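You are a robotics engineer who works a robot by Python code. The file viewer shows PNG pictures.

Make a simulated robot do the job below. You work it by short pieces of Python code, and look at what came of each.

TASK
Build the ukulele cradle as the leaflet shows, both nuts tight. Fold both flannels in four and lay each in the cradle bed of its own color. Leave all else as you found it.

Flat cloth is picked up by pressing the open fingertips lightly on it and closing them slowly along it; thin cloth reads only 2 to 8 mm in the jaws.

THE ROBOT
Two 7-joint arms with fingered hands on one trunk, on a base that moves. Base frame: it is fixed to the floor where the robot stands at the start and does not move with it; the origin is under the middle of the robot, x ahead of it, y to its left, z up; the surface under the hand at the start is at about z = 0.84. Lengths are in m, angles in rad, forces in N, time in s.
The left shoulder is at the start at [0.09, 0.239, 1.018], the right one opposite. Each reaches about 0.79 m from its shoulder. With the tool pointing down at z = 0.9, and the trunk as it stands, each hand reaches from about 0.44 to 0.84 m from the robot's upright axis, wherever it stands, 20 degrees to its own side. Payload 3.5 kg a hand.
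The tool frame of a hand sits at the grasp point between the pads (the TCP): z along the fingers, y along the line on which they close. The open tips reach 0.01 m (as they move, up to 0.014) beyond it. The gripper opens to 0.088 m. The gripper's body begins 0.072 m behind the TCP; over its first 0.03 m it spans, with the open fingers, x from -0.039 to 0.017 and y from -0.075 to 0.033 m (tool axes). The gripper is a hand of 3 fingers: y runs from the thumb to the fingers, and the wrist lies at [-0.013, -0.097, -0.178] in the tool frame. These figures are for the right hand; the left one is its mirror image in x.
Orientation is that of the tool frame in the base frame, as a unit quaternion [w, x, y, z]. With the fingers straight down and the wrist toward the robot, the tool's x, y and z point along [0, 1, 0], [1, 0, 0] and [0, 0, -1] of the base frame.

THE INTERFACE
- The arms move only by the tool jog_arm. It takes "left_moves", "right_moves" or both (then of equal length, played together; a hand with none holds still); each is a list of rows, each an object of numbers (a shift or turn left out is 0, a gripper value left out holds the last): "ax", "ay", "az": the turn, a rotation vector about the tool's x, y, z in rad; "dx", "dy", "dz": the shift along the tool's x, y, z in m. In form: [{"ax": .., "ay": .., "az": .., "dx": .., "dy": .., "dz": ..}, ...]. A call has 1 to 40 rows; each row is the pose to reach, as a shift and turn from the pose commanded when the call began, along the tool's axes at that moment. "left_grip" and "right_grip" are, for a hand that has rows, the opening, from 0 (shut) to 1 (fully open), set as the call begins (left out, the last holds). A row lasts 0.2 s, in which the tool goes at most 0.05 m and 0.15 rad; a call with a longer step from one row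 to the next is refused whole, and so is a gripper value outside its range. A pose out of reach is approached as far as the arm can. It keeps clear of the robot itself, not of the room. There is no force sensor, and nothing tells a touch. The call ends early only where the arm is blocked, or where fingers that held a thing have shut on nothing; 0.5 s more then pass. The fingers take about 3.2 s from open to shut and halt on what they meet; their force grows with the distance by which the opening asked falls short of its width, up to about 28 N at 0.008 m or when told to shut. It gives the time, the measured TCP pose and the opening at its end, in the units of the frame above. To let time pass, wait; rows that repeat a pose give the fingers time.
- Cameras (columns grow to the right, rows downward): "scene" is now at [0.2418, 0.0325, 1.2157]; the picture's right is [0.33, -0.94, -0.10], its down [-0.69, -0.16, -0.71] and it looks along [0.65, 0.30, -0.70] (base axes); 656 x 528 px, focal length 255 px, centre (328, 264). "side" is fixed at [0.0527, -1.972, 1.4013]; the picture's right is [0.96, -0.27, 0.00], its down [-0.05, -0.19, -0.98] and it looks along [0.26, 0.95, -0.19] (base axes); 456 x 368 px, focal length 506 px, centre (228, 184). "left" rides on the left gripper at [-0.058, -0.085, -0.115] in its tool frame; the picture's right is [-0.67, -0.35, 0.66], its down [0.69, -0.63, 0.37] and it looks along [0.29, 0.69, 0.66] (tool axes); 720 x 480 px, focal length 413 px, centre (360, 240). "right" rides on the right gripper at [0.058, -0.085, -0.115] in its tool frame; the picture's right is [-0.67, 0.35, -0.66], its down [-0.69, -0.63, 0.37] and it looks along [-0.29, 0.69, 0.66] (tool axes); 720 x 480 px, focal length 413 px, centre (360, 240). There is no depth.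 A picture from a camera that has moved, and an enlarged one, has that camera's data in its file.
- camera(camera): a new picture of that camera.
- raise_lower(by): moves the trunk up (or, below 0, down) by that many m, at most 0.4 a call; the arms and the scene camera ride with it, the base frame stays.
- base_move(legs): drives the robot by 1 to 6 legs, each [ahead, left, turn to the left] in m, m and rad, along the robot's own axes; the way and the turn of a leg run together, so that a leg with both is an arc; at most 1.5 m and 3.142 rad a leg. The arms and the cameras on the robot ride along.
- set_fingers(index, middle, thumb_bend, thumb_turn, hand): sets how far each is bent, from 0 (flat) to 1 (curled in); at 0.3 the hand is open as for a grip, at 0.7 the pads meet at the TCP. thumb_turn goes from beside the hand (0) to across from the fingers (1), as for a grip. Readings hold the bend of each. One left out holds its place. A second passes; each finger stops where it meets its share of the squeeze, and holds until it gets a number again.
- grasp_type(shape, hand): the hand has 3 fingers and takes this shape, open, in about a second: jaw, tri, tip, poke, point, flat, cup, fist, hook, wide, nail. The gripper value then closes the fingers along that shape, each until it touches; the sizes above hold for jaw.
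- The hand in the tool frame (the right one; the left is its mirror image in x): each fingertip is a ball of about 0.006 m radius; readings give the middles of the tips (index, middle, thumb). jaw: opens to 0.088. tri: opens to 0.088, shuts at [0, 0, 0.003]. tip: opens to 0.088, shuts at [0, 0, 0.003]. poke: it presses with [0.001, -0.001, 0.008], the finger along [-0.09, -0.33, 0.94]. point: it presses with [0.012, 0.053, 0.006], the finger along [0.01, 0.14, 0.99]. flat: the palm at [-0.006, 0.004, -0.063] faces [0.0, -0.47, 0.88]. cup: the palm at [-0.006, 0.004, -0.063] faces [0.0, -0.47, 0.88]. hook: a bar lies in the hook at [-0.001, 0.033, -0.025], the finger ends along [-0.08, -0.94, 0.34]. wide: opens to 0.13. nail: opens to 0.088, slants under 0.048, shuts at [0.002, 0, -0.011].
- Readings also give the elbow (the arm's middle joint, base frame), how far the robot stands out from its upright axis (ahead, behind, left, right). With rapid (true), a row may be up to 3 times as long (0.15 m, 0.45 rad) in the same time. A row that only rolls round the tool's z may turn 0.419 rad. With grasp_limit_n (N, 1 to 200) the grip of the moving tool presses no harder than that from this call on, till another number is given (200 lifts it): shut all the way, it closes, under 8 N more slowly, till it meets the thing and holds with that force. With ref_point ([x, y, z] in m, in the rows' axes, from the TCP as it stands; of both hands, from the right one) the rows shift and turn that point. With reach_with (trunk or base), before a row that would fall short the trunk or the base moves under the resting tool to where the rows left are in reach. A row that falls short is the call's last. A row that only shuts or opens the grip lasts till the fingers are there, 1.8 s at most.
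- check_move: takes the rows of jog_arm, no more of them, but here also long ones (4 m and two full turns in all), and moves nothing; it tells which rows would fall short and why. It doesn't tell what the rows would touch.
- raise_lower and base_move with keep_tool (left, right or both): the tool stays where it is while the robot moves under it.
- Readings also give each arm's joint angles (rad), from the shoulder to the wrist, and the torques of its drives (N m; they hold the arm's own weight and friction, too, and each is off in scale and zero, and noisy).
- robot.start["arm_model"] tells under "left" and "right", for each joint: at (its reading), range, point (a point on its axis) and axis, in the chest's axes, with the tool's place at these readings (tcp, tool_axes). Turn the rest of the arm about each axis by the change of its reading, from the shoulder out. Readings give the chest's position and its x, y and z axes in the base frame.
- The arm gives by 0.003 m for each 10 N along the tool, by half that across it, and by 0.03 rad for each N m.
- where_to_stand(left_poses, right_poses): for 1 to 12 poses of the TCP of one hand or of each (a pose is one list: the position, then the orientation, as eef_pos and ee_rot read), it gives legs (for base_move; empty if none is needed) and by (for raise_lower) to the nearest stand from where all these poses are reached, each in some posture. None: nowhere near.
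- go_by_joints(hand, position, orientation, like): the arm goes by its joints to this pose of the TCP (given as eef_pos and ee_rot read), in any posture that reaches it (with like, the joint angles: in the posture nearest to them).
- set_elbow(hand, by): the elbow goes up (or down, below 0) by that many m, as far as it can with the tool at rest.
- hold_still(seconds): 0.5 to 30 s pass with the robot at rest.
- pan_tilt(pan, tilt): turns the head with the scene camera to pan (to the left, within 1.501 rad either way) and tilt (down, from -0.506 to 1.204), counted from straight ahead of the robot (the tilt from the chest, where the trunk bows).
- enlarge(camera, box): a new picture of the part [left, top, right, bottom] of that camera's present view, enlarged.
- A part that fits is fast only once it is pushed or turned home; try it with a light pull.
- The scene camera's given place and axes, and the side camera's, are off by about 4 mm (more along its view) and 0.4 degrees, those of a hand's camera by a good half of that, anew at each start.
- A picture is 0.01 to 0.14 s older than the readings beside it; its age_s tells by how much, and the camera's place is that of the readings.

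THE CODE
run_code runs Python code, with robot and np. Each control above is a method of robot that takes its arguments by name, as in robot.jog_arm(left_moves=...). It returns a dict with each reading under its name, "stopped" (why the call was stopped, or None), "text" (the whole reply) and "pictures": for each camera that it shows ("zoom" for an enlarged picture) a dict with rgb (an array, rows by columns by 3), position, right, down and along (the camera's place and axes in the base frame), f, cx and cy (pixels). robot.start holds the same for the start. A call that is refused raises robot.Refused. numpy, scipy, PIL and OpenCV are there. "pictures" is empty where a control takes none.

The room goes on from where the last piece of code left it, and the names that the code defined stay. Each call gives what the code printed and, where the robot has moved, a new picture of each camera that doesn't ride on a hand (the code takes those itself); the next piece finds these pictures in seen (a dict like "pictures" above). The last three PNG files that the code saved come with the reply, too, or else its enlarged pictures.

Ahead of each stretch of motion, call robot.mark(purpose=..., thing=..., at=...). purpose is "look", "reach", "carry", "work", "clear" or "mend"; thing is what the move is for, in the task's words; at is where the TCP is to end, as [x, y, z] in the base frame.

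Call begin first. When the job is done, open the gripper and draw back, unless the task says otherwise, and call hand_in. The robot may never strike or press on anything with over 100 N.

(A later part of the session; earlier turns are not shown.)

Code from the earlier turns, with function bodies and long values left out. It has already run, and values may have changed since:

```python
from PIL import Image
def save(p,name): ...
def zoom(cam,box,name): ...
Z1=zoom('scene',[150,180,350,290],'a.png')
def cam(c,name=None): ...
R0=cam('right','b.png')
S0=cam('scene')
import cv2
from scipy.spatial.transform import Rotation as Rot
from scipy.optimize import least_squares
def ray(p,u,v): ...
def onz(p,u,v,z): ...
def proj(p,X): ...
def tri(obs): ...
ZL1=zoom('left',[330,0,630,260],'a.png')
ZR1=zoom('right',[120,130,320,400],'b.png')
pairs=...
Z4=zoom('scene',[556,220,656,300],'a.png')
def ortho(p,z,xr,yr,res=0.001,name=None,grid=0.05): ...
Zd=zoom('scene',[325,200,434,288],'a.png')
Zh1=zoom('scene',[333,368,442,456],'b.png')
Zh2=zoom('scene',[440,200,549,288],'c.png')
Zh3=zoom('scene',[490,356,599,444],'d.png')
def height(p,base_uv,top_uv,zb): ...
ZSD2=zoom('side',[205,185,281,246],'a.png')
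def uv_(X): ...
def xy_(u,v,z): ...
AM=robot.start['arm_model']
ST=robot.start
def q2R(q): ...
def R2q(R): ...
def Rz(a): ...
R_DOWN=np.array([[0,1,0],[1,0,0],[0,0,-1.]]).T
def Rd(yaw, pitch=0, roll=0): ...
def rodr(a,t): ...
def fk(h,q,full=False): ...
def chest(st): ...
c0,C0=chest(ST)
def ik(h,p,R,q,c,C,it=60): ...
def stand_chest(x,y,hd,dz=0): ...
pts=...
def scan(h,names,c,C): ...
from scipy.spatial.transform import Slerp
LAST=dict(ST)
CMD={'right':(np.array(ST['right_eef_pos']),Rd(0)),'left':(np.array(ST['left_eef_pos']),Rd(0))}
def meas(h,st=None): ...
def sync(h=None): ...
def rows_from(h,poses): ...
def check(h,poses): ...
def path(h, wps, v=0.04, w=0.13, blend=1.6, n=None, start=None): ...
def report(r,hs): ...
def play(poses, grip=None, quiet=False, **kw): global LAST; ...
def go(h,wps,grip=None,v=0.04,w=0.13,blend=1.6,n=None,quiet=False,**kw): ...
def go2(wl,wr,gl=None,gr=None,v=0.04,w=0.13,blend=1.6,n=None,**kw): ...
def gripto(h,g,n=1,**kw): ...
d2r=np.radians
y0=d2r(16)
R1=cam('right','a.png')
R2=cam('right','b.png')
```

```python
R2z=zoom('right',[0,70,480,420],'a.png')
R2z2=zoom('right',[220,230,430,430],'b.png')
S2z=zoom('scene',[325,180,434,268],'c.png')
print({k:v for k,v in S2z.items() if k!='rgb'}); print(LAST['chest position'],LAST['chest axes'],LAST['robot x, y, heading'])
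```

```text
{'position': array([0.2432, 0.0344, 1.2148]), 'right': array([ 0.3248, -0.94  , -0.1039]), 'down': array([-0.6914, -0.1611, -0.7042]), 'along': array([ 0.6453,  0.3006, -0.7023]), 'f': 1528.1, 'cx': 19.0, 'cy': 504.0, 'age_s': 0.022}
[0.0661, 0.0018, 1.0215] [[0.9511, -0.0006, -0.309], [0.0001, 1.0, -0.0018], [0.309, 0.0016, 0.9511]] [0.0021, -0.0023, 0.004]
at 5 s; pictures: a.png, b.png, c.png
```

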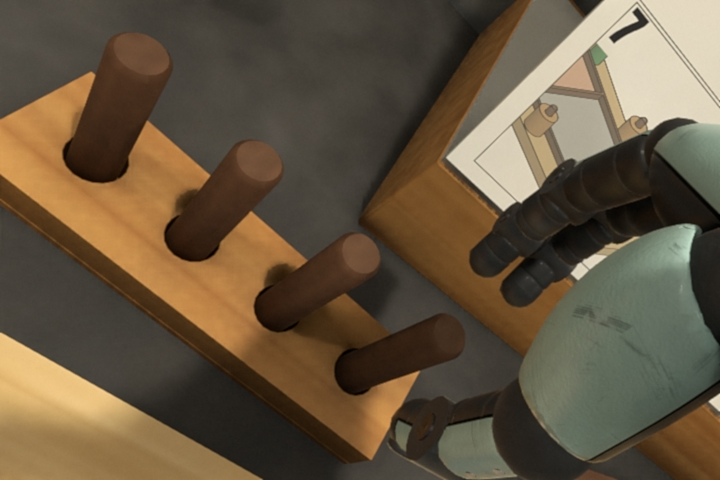

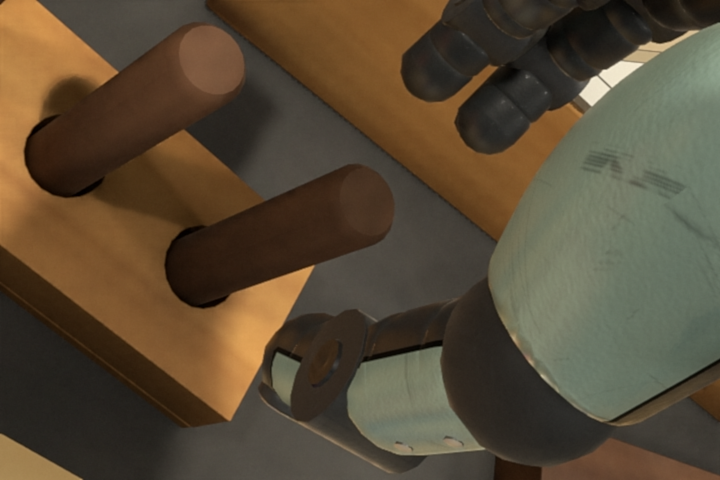

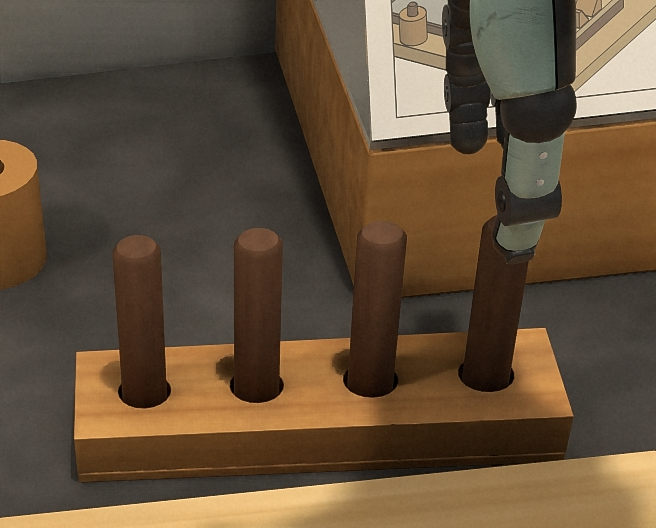

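```python
def crop(p,box,s,name=None):
    l,t,r,b=box
    im=cv2.resize(np.ascontiguousarray(p['rgb'][t:b,l:r]),None,fx=s,fy=s,interpolation=cv2.INTER_CUBIC)
    q=dict(p);q.update(rgb=im,f=p['f']*s,cx=(p['cx']-l)*s,cy=(p['cy']-t)*s)
    if name: save(q,name)
    return q
R1c=crop(R1,(90,40,330,330),3,'a.png')
OBS=[]  # (cam,pic,landmark,u,v,sigma px)
def ob(c,p,sig=1.5,**kw):
    for k,(u,v) in kw.items(): OBS.append((c,p,k,u,v,sig))
ob('scene',Zd,rackFL=(72,320),rackFR=(568,297),rackBL=(74,234),rackBR=(542,210),d1=(133,128),d2=(254,122),d3=(378,116),d4=(503,107),hRf=(218,432.5))
ob('scene',S2z,rackFL=(75,439),rackFR=(573,416),rackBL=(76,352),rackBR=(546,328),d1=(137,246),d2=(258,239),d3=(381,234))
ob('right',R2z,rackBL=(91,72),d1=(142,54),d2=(260,161),d3=(361,253))
ob('right',R2z2,2,rackFR=(231,420),d3=(212,59),d4=(367,202))
ob('scene',Zh2,hBf=(121,372),sp1=(179.5,203),sp2=(516,107))
ob('right',R2,1,sp1=(420,439.5),sp2=(529,471))
ob('right',R0,1,sp2=(208,28.5))
ob('scene',Z4,c3=(416,107),studf=(549,168)); ob('right',ZR1,c3=(497,51),studf=(398,46),studn=(287,390))
ob('right',R1,1,c3=(495,443))
ob('side',ZSD2,studf=(387,213),studn=(205,250.5),d4=(214,71),d3=(184,64))
ob('scene',Zh1,hRn=(328.5,266.5));ob('scene',Zh3,hBn=(313,265.5))
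for k,(a,b) in pairs.items():
    ob('scene',Z1,**{k:a}); ob('left',ZL1,**{k:b})
```

```text
at 5 s; pictures: a.png
```

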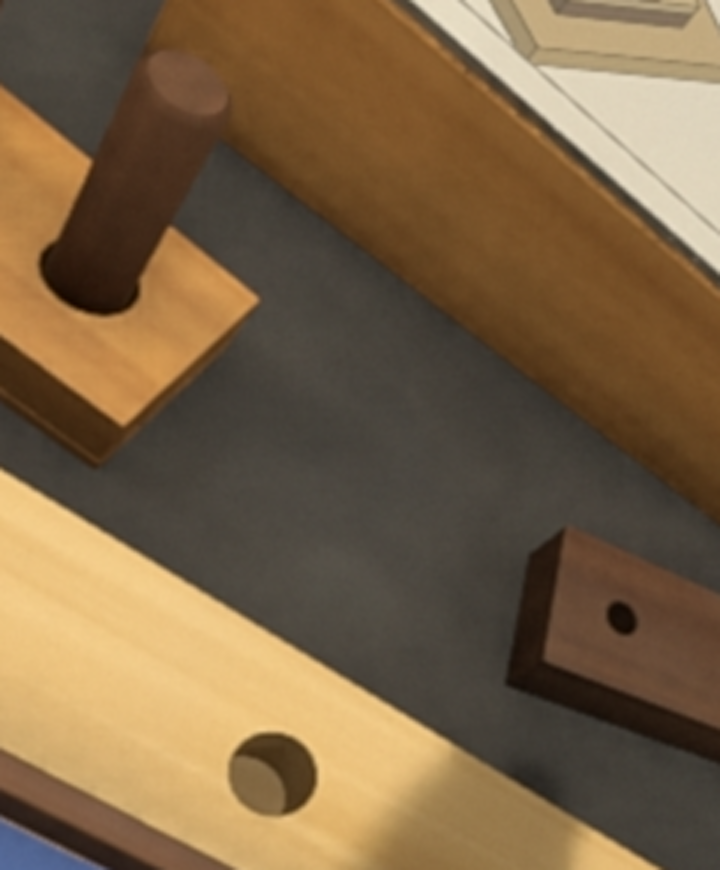

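```python
ob('right',R1c,2,d4=(188,84),rackFR=(124,428),rackBR=(260,299),hBf=(273,774),sp1=(622,618))
CAL={c:np.zeros(6) for c in ('scene','side','left','right')}
SIG={'scene':[.003,.003,.005,.006,.006,.006],'side':[.003,.003,.005,.006,.006,.006],'left':[.002,.002,.003,.004,.004,.004],'right':[.002,.002,.003,.004,.004,.004]}
def fix(p,c,e=None):
    e=CAL[c] if e is None else e
    B=np.array([p['right'],p['down'],p['along']]).T; B2=B@Rot.from_rotvec(e[3:]).as_matrix()
    q=dict(p);q.update(position=p['position']+B@e[:3],right=B2[:,0],down=B2[:,1],along=B2[:,2]);return q
FIXED={}  # landmark -> (xyz, sigma)
PLANES={'board':['hRf','hBf','hRn','hBn','c3','boardc'],'rack':['rackFL','rackFR','rackBL','rackBR'],'sp':['sp1','sp2'],'dw':['d1','d2','d3','d4'],'st':['studf','studn'],'nut':['nut1','nut2'],'gr':['greenA','greenB']}
LM={}
def ba(verbose=True):
    names=sorted({o[2] for o in OBS}); cams=list(CAL)
    pk=sorted({(o[0],)+tuple(np.round(o[1]['position'],4)) for o in OBS})
    x0=[]
    for n in names:
        os_=[(o[1],o[3],o[4]) for o in OBS if o[2]==n]
        x0+=list(LM[n] if n in LM else FIXED[n][0] if n in FIXED else tri(os_)[0] if len({tuple(o[0]['position']) for o in os_})>1 else onz(*os_[0],0.866))
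    x0=np.r_[np.concatenate([CAL[c] for c in cams]),x0,np.zeros(3*len(pk))]
    nl=24+3*len(names)
    idx=[pk.index((o[0],)+tuple(np.round(o[1]['position'],4))) for o in OBS]
    def res(x,det=False):
        E={c:x[6*i:6*i+6] for i,c in enumerate(cams)};L={n:x[24+3*i:27+3*i] for i,n in enumerate(names)};D=x[nl:].reshape(-1,3)
        r=[];cache={}
        for (c,p,n,u,v,s),i in zip(OBS,idx):
            if id(p) not in cache: cache[id(p)]=fix(p,c,E[c])
            r.append((proj(cache[id(p)],L[n]-(D[i] if n not in FIXED or c in('scene','side') else 0))-[u,v])/s)
        if det: return r,E,L,D
        for c in cams: r.append(E[c]/SIG[c])
        for k,d in zip(pk,D): r.append(d/(0.0006 if k[0] in('left','right') else 0.0003))
        for g in PLANES.values():
            z=np.array([L[n][2] for n in g if n in L]); r.append((z-z.mean())/0.0002)
        for n in FIXED:
            if n in L: r.append((L[n]-FIXED[n][0])/FIXED[n][1])
        return np.concatenate(r)
    s=least_squares(res,x0,x_scale=0.001,loss='soft_l1',f_scale=2)
    r,E,L,D=res(s.x,True);CAL.update(E);LM.update(L)
    if verbose:
        print('cost',s.cost,len(OBS))
        for c in cams: print(c,CAL[c]*1000)
        for n in names: print(n,LM[n])
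        for o,e in zip(OBS,r):
            if np.linalg.norm(e)>2: print('big',o[0],o[2],e)
p,R=meas('right');ft=np.array(LAST['right_fingertips'])
FIXED['idx2']=(p+R@ft[0],0.0007);FIXED['mid2']=(p+R@ft[1],0.0007)
ob('right',R2z2,3,idx2=(433,70),mid2=(490,120));ob('scene',S2z,2,idx2=(468,135))
print(proj(R2z2,FIXED['idx2'][0]),proj(R2z2,FIXED['mid2'][0]),proj(S2z,FIXED['idx2'][0]))
ba()
```

```text
[435.4687  62.0162] [489.5132 118.3601] [485.2704 115.8643]
cost 10.632740946692735 67
scene [ 1.0057 -0.569  -9.5435  3.8578  3.529  -1.7567]
side [ 0.5358 -0.8136  0.8229 -2.5124  1.5067 -3.0271]
left [-1.4166 -0.9468  0.278   1.2184 -2.3595 -0.1233]
right [-0.0074 -0.6949  1.4083 -0.6798 -0.1498 -3.8736]
bluec [0.7405 0.4818 0.8414]
boardc [0.5464 0.2183 0.8659]
c3 [ 0.7675 -0.3393  0.8659]
d1 [0.6375 0.1587 0.924 ]
d2 [0.649  0.1204 0.924 ]
d3 [0.6602 0.0821 0.9239]
d4 [0.6715 0.0436 0.924 ]
greenA [0.5396 0.4589 0.8855]
greenB [0.6017 0.4796 0.8855]
hBf [ 0.6307 -0.0608  0.8659]
hBn [ 0.4066 -0.1484  0.8659]
hRf [0.5622 0.1121 0.8659]
hRn [0.3387 0.0242 0.8659]
idx2 [0.6766 0.0599 0.9527]
mid2 [0.6803 0.0464 0.9537]
nut1 [0.6522 0.417  0.8543]
nut2 [0.7311 0.3648 0.8543]
rackBL [0.6532 0.1894 0.861 ]
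rackBR [0.7019 0.0264 0.861 ]
rackFL [0.6076 0.1756 0.861 ]
rackFR [0.656 0.013 0.861]
redc [0.52   0.3176 0.8415]
resthole [0.5222 0.2653 0.8519]
roll1 [0.6581 0.3252 0.8851]
sp1 [ 0.7305 -0.0826  0.8589]
sp2 [ 0.8121 -0.197   0.8589]
studf [ 0.674  -0.3066  0.9151]
studn [ 0.5438 -0.358   0.9151]
at 5 s; pictures: none, as the robot has not moved
```

```python
def tcp_for(X,R,off): return np.array(X)-R@np.array(off)
Ry=Rd(d2r(16)); BIAS=np.array([0.0013,0.001,-0.0013])
g=tcp_for([*LM['d4'][:2],0.909],Ry,[-0.0017,0,0])
robot.mark(purpose='reach',thing='first dowel',at=list(g))
go('right',[(g+BIAS+[0,0,0.034],Ry,0.02),(g+BIAS,Ry,0.015)])
r=gripto('right',0,n=1)
print(r['right_fingertips'],r['right_bend'])
R3=cam('right','a.png'); S3=zoom('scene',[360,170,469,258],'b.png')
```

```text
right t=6.2 p [0.6714 0.0454 0.9094] err mm [-1.  -0.8  1.7] rot [-0.003 -0.     0.   ] w 0.0437 q [1.77, 0.433, -0.916, 1.216, 1.412, -1.698, 1.302]
right t=8.9 p [0.6714 0.0454 0.9094] err mm [-1.  -0.8  1.7] rot [-0.004  0.001  0.   ] w 0.0048 q [1.77, 0.433, -0.916, 1.215, 1.414, -1.698, 1.304]
[[0.0043, 0.0003, 0.0027], [-0.0088, 0.0012, 0.0], [-0.0006, -0.004, -0.0011]] [0.72, 0.72, 0.66, 1.0]
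at 9 s; pictures: scene, side, a.png, b.png
```

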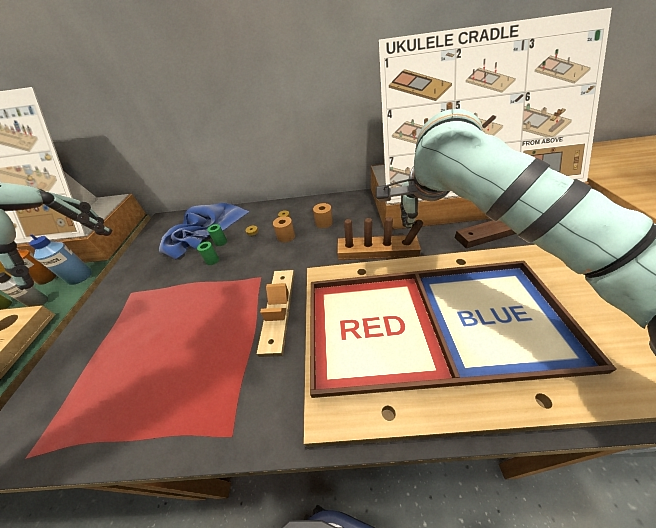

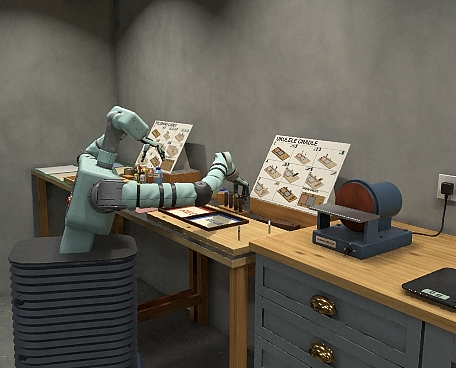

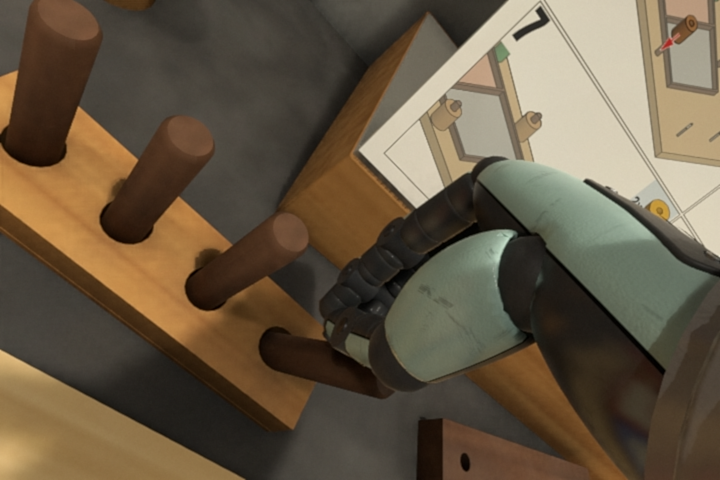

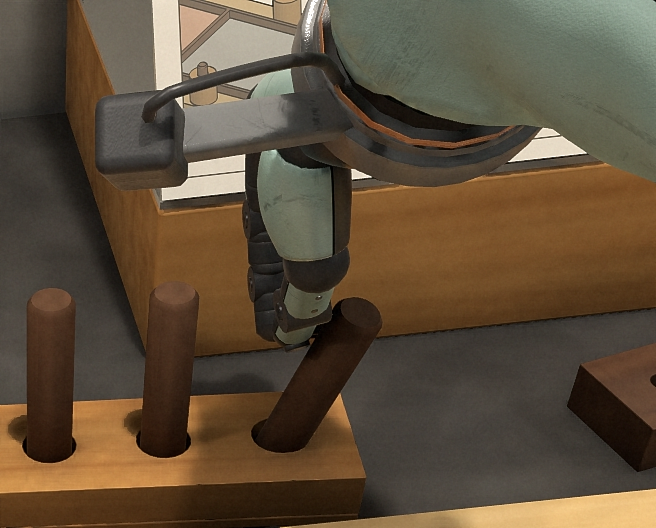

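```python
R3z=zoom('right',[240,250,430,420],'a.png')
SD3=zoom('side',[205,175,281,236],'b.png')
S3z=zoom('scene',[370,195,460,265],'c.png')
print(LAST['right_joint torques'])
```

```text
[13.11, 3.59, 4.46, 1.04, -0.24, 0.04, -0.01]
at 9 s; pictures: a.png, b.png, c.png
```

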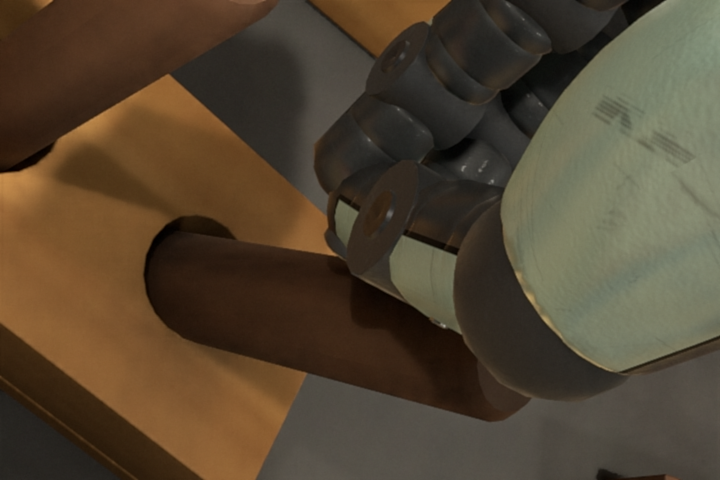

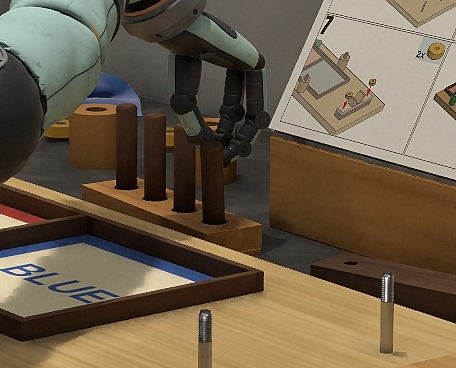

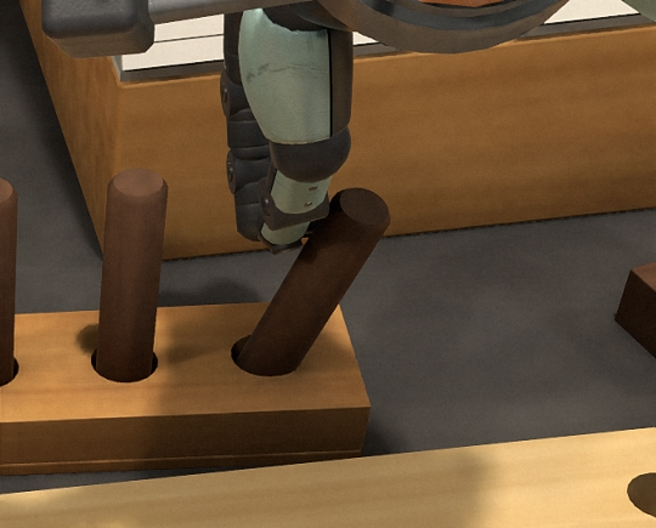

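```python
def draw(p,c,items,name,gain=1.0):
    q=fix(p,c);im=np.ascontiguousarray(np.clip(p['rgb'].astype(float)*gain,0,255).astype(np.uint8))
    for it in items:
        kind=it[0];col=it[-1]
        if kind=='ball':
            X,r=np.array(it[1]),it[2];d=X-q['position'];d/=np.linalg.norm(d);a=np.cross(d,[0,0,1.]);a/=np.linalg.norm(a);b=np.cross(d,a)
            P=[X+r*(np.cos(t)*a+np.sin(t)*b) for t in np.linspace(0,2*np.pi,40)]
        elif kind=='circ':
            X,r=np.array(it[1]),it[2];n=np.array(it[3] if len(it)>4 else [0,0,1.]);a=np.cross(n,[0,1.,0.01]);a/=np.linalg.norm(a);b=np.cross(n,a)
            P=[X+r*(np.cos(t)*a+np.sin(t)*b) for t in np.linspace(0,2*np.pi,40)]
        elif kind=='line': P=it[1]
        uv=proj(q,np.array(P))-0.5
        cv2.polylines(im,[np.round(uv*16).astype(np.int32)],False,col,1,cv2.LINE_AA,4)
    Image.fromarray(im).save(name)
def tips(h,st=None):
    st=st or LAST;p,R=meas(h,st);return [p+R@np.array(f) for f in st[h+'_fingertips']]
RED,GRN,BLU,YEL=(255,0,0),(0,255,0),(0,200,255),(255,255,0)
def tipitems(h): return [('ball',t,0.006,c) for t,c in zip(tips(h),(RED,GRN,BLU))]
it=tipitems('right')+[('circ',[*LM['d4'][:2],z],0.008,YEL) for z in (0.861,0.906,0.924)]+[('circ',[*LM['d3'][:2],z],0.008,YEL) for z in (0.861,0.922)]
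draw(R3z,'right',it,'a.png',1.8);draw(S3,'scene',it,'b.png',1.8);draw(SD3,'side',it,'c.png',1.8)
X,e=tri([(fix(S3,'scene'),361,315),(fix(SD3,'side'),212,143)]);print(X,e)
```

```text
[0.6634 0.0231 0.9217] [0.0007 0.0007]
at 9 s; pictures: a.png, b.png, c.png
```

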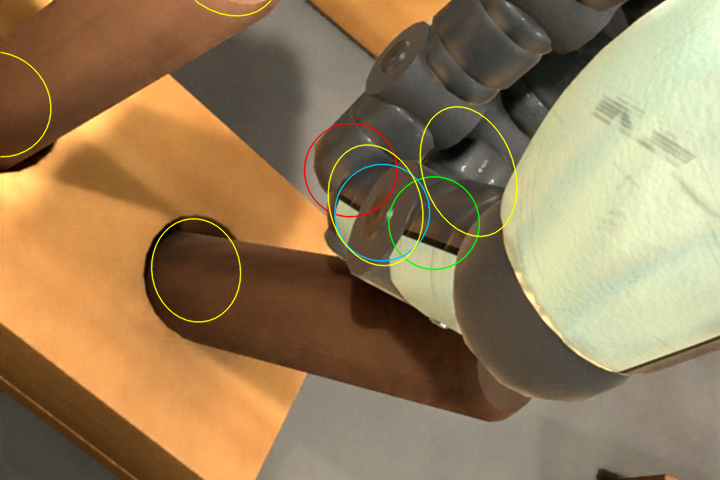

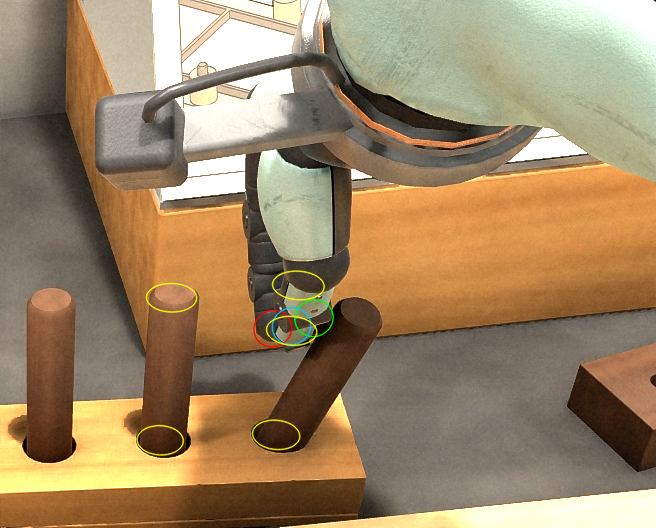

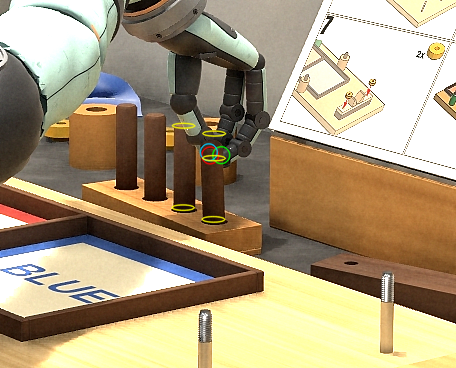

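```python
robot.mark(purpose='mend',thing='first dowel',at=list(CMD['right'][0]))
r=gripto('right',0.36,n=2)
print(r['right_fingertips'],r['right_bend'])
R4z=zoom('right',[220,230,430,420],'a.png');S4=zoom('scene',[360,170,469,258],'b.png');SD4=zoom('side',[205,175,281,236],'c.png')
it=tipitems('right')+[('circ',[*LM['d4'][:2],z],0.008,YEL) for z in (0.861,0.906,0.924)]
draw(R4z,'right',it,'a.png',1.8);draw(S4,'scene',it,'b.png',1.8);draw(SD4,'side',it,'c.png',1.8)
```

```text
right t=10.0 p [0.6714 0.0454 0.9094] err mm [-1.  -0.8  1.7] rot [-0.004  0.001 -0.001] w 0.0324 q [1.77, 0.433, -0.916, 1.215, 1.414, -1.698, 1.302]
[[0.0055, 0.0222, 0.003], [-0.0088, 0.0216, 0.0029], [0.0002, -0.0226, 0.0018]] [0.56, 0.56, 0.55, 1.0]
at 10 s; pictures: scene, side, a.png, b.png, c.png
```

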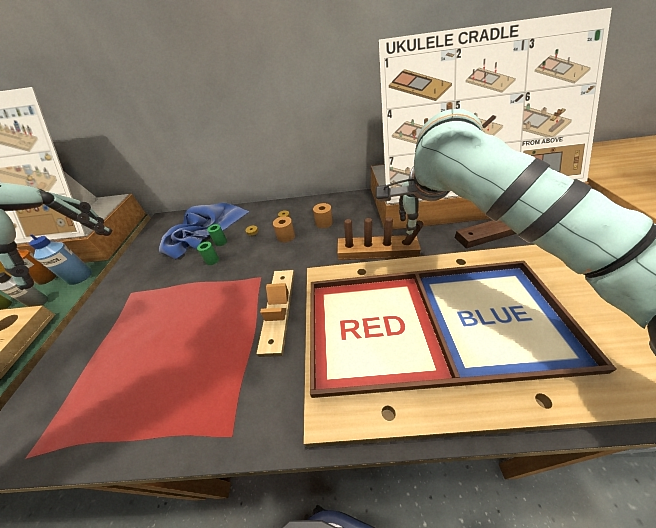

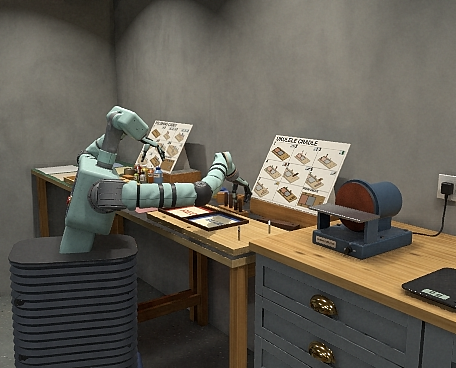

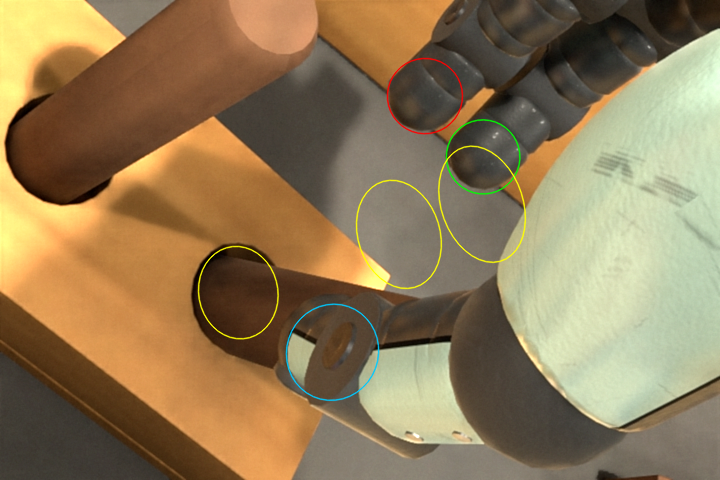

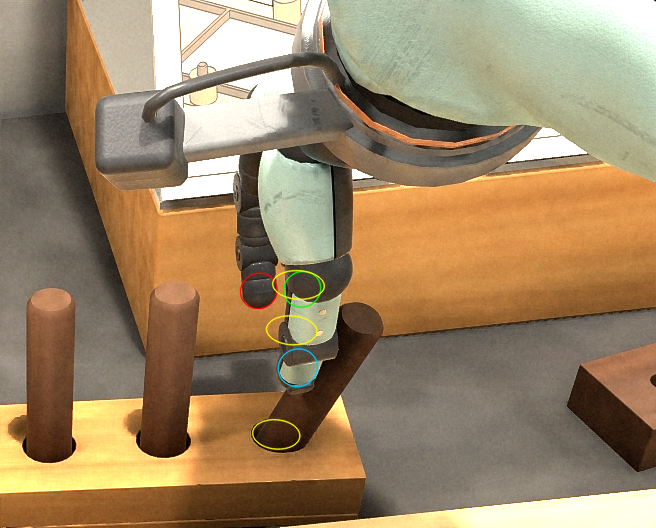

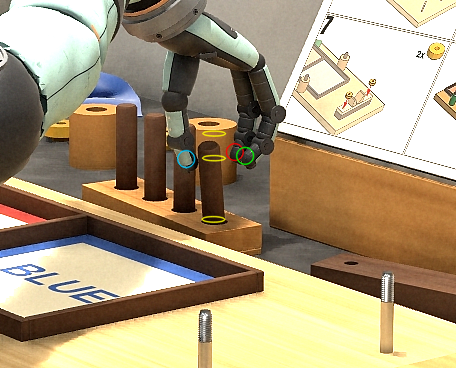

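```python
T,e=tri([(fix(S4,'scene'),362,320),(fix(SD4,'side'),209,146)]);print(T,e)
B=np.array([0.6712,0.0425,0.861]);ax=(T-B)/np.linalg.norm(T-B);print(ax,np.degrees(np.arccos(ax[2])),np.linalg.norm(T-B))
def align(R,zdir):
    z=R[:,2];zdir=np.array(zdir)/np.linalg.norm(zdir);c=np.cross(z,zdir);s=np.linalg.norm(c)
    return R if s<1e-9 else Rot.from_rotvec(c/s*np.arctan2(s,z@zdir)).as_matrix()@R
Rt=align(Rd(d2r(16)),-ax)
pre=T+ax*0.016
print(check('right',[(pre,Rt),(T-ax*0.013,Rt)]))
p=CMD['right'][0]
robot.mark(purpose='mend',thing='first dowel',at=list(pre))
go('right',[(p+[0,0,0.028],None,0.02),(pre+BIAS,Rt,0.02)],grip=0.42)
R5z=zoom('right',[220,230,430,420],'a.png');S5=zoom('scene',[360,170,469,258],'b.png');SD5=zoom('side',[205,175,281,236],'c.png')
def cyl(T,ax,L,r,col=YEL): return [('circ',T-ax*s,r,ax,col) for s in L]
it=tipitems('right')+cyl(T,ax,[0.002,0.03,0.06],0.008)
draw(R5z,'right',it,'a.png',1.8);draw(S5,'scene',it,'b.png',1.8);draw(SD5,'side',it,'c.png',1.8)
```

```text
[0.6614 0.0226 0.9203] [0. 0.]
[-0.1543 -0.3147  0.9366] 20.514628435714545 0.0633089652360983
every row is in reach
right fingertips at the last pose, as now bent (base frame): [[0.682, 0.037, 0.913], [0.686, 0.024, 0.91], [0.641, 0.022, 0.902]]
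right t=11.7 p [0.6592 0.0182 0.9359] err mm [-1.1 -0.3  1.9] rot [-0.002  0.    -0.002] w 0.0367 q [1.559, 0.646, -0.778, 1.609, 1.229, -1.456, 1.403]
at 12 s; pictures: scene, side, a.png, b.png, c.png
```

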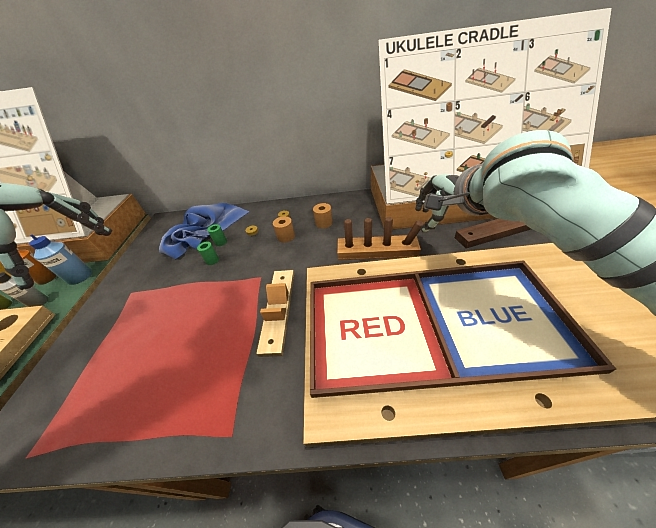

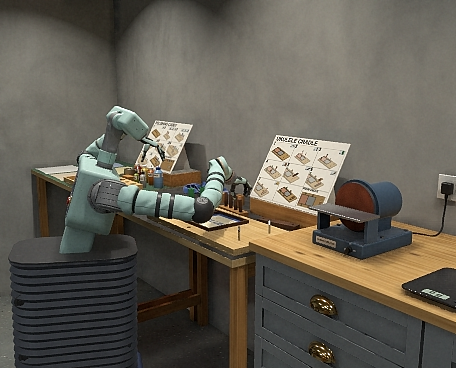

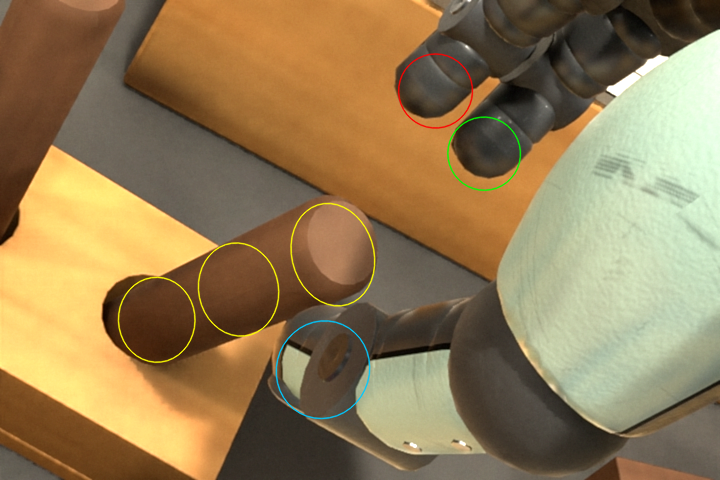

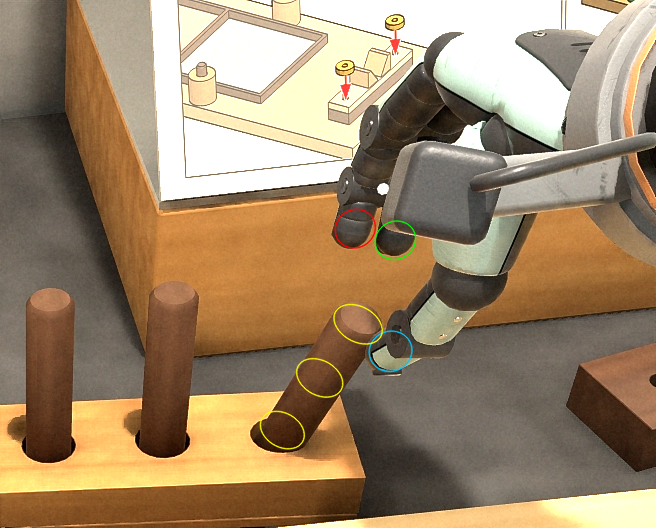

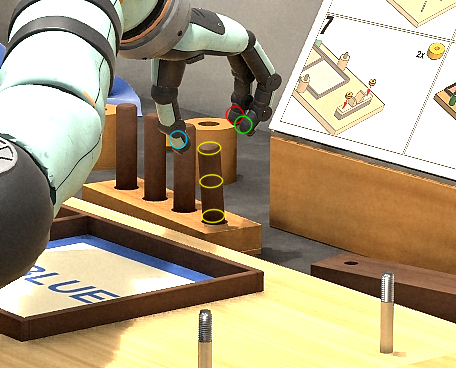

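```python
T2,e=tri([(fix(S5,'scene'),362,320),(fix(R5z,'right'),341,245),(fix(SD5,'side'),209,146)]);print(T2,e)
p,R=meas('right');err=p-CMD['right'][0]
g=tcp_for(T2-ax*0.013,Rt,[-0.0003,0,0])
go('right',[(g-err,Rt,0.012)],grip=0.25)
print(LAST['right_fingertips'])
R6z=zoom('right',[270,260,400,370],'a.png');S6=zoom('scene',[360,170,469,258],'b.png');SD6=zoom('side',[205,175,281,236],'c.png')
it=tipitems('right')+cyl(T2,ax,[0.002,0.016,0.06],0.008)
draw(R6z,'right',it,'a.png',1.8);draw(S6,'scene',it,'b.png',1.8);draw(SD6,'side',it,'c.png',1.8)
```

```text
[0.6616 0.0228 0.9204] [0.0005 0.0006 0.0002]
right t=13.1 p [0.6629 0.0272 0.9078] err mm [-1.7 -0.3  1.4] rot [-0.002  0.    -0.002] w 0.0204 q [1.52, 0.609, -0.803, 1.585, 1.155, -1.403, 1.391]
[[0.0051, 0.0172, 0.0029], [-0.0093, 0.0169, 0.0037], [0.0001, -0.0182, 0.004]]
at 13 s; pictures: scene, side, a.png, b.png, c.png
```

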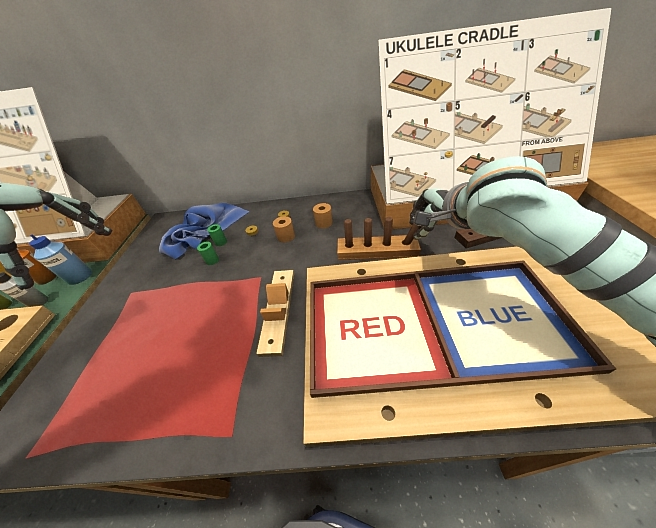

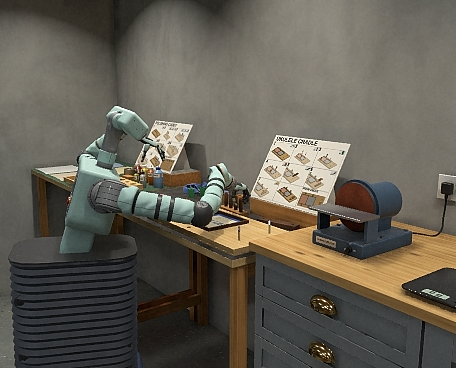

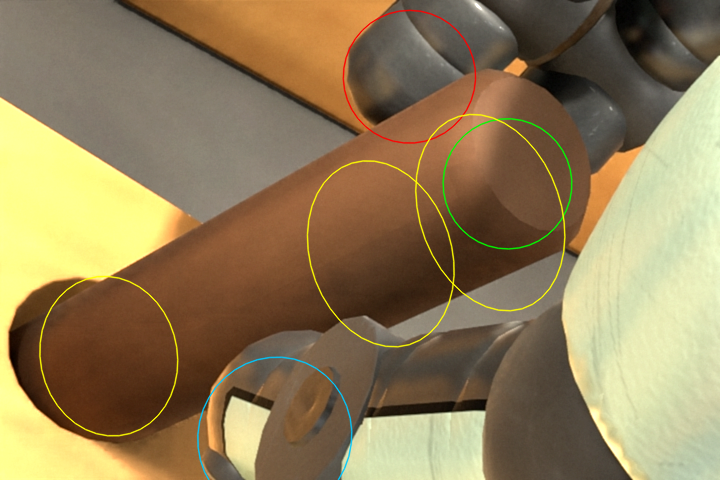

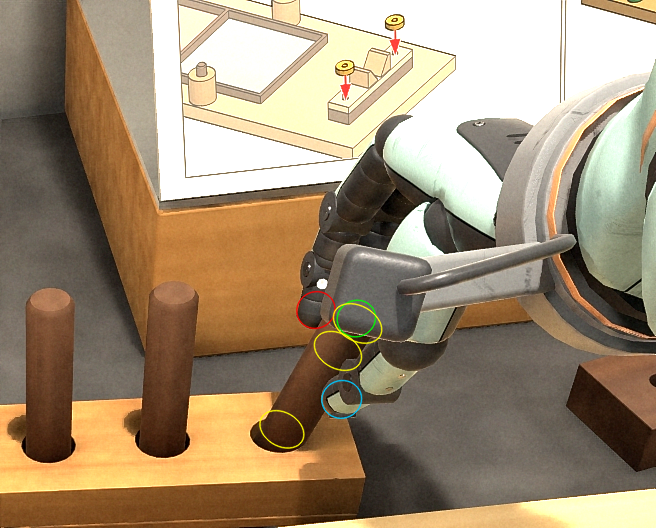

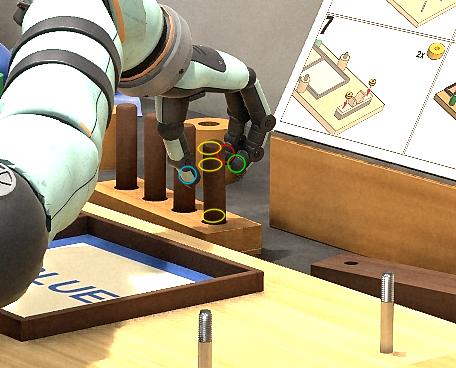

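```python
def ray_sphere(p,u,v,C,r):
    o,d=ray(p,u,v);b=(o-C)@d;disc=b*b-((o-C)@(o-C)-r*r);return o+d*(-b-np.sqrt(disc))
T3=ray_sphere(fix(R6z,'right'),533,153,B,0.0633);p,R=meas('right');print(T3,R.T@(T3-p),R.T@(B-p))
SD6b=zoom('side',[225,190,253,212],'a.png'); print(SD6b['f'])
im=SD6b['rgb'].astype(float); Image.fromarray(np.clip(255*(im/255)**0.6,0,255).astype(np.uint8)).save('a.png')
print(proj(fix(SD6b,'side'),T3))
Rw=zoom('right',[220,200,520,440],'b.png')
im=Rw['rgb'].astype(float); Image.fromarray(np.clip(255*(im/255)**0.6,0,255).astype(np.uint8)).save('b.png')
```

```text
[0.6673 0.0241 0.9214] [-0.0006  0.0066 -0.0131] [-0.0005  0.0005  0.0499]
8088.6
[261.3697 147.5852]
at 13 s; pictures: a.png, b.png
```

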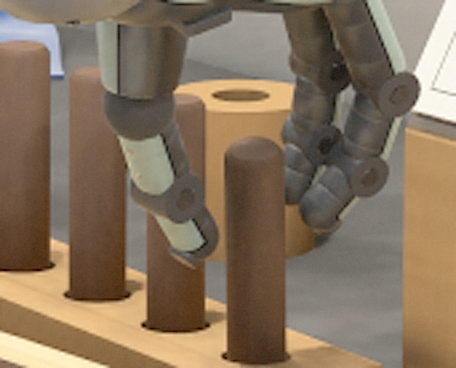

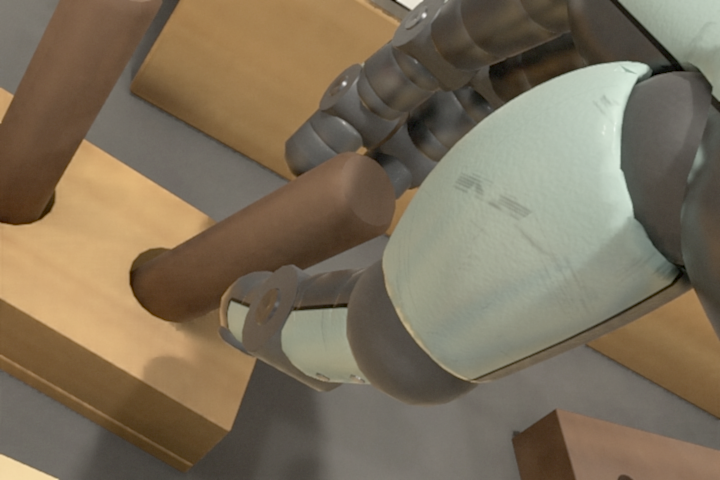

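```python
T3,e=tri([(fix(R6z,'right'),533,153),(fix(SD6b,'side'),252,148)]);print(T3,e,R.T@(T3-p))
ax3=(T3-B)/np.linalg.norm(T3-B);G=T3-ax3*0.016;off=R.T@(G-p);print(off,np.linalg.norm(T3-B))
sh=R@np.array([off[0]+0.0003,off[1]*0.7,0])
go('right',[(CMD['right'][0]+sh,None)],blend=0.5)
r=gripto('right',0,n=1,grasp_limit_n=6)
print(r['right_fingertips'],r['right_bend'])
def bright(p,name,g=0.6): Image.fromarray(np.clip(255*(p['rgb']/255.)**g,0,255).astype(np.uint8)).save(name); return p
def zb(c,box,name,g=0.65): return bright(robot.enlarge(camera=c,box=box)['pictures']['zoom'],name,g)
R7=zb('right',[220,230,460,410],'a.png');SD7=zb('side',[225,190,253,212],'b.png')
```

```text
[0.6652 0.0241 0.9221] [0.0007 0.0007] [ 0.0002  0.0048 -0.014 ]
[0.     0.0038 0.0019] 0.06410817376294531
right t=13.8 p [0.666  0.0277 0.9082] err mm [-1.  -0.7  1.1] rot [-0.005  0.    -0.004] w 0.0216 q [1.525, 0.604, -0.801, 1.569, 1.155, -1.396, 1.381]
right t=15.1 p [0.6659 0.0278 0.9084] err mm [-1.1 -0.6  1.3] rot [-0.002  0.    -0.002] w 0.0065 q [1.525, 0.604, -0.801, 1.569, 1.155, -1.396, 1.381]
[[0.0046, 0.0108, 0.0036], [-0.0104, 0.0085, 0.0029], [0.0006, -0.0121, 0.0025]] [0.64, 0.68, 0.66, 1.0]
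at 15 s; pictures: scene, side, a.png, b.png
```

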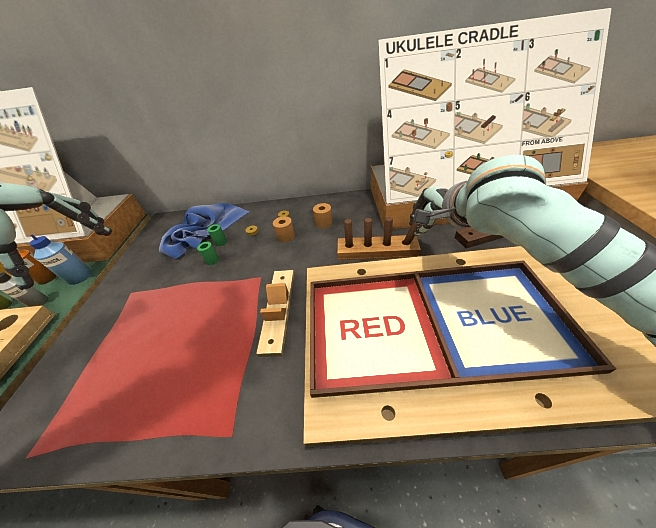

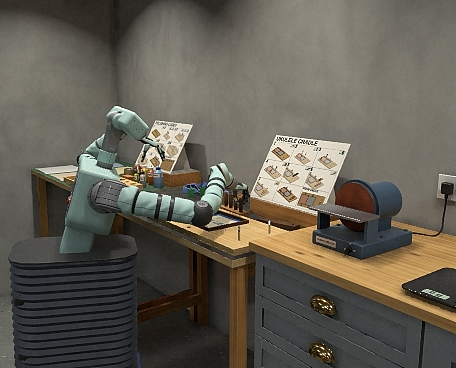

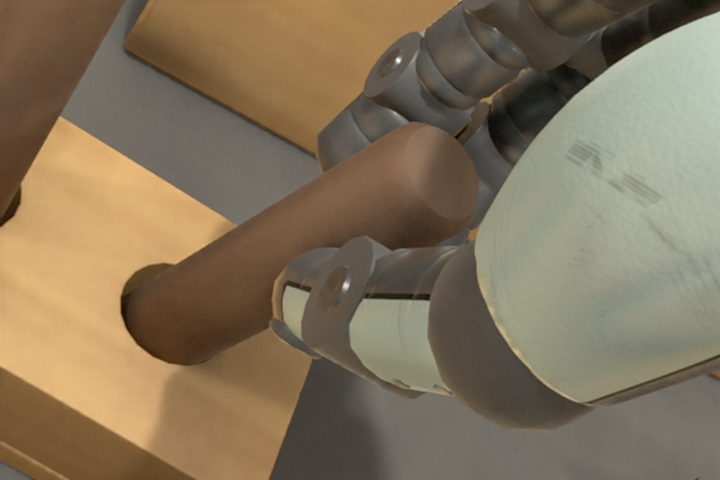

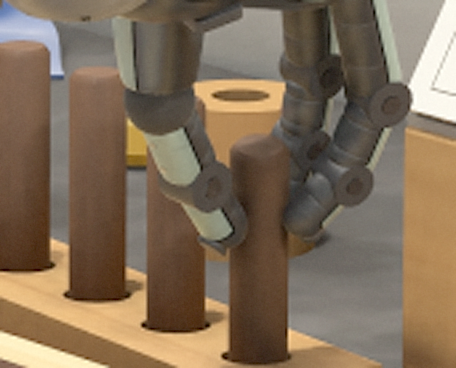

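```python
p=CMD['right'][0]
h=LM['hBf'];Ry=Rd(d2r(16))
robot.mark(purpose='carry',thing='first dowel',at=[h[0],h[1],0.91])
hov=np.array([h[0],h[1],0.949])
go('right',[(p+ax3*0.032,None,0.01),(p+ax3*0.032+[0,-0.01,0.02],align(Rt,-(ax3+[0,0,1])),0.02),(hov+BIAS+[0,0,0.008],Ry,0.03),(hov+BIAS,Ry,0.01)])
print(LAST['right_fingertips'])
def zat(c,X,half,name,g=0.7):
    p=fix(cam(c),c);u,v=proj(p,X);H,W=p['rgb'].shape[:2];hw=half;hh=half*H/W
    u=min(max(u,hw),W-hw);v=min(max(v,hh),H-hh)
    return zb(c,[int(round(u-hw)),int(round(v-hh)),int(round(u+hw)),int(round(v+hh))],name,g)
R8=zat('right',h+[0,0,0.05],140,'a.png');S8=zat('scene',h+[0,0,0.03],54.6,'b.png');SD8=zat('side',h+[0,0,0.04],25,'c.png')
```

```text
right t=17.4 p [ 0.6313 -0.0605  0.9494] err mm [-0.7 -0.7  1.7] rot [0.006 0.001 0.005] w 0.0072 q [1.688, 0.791, -0.836, 1.627, 1.639, -1.84, 1.395]
[[0.0051, 0.011, 0.0047], [-0.0104, 0.0085, 0.0029], [-0.001, -0.012, 0.0028]]
at 17 s; pictures: scene, side, a.png, b.png, c.png
```

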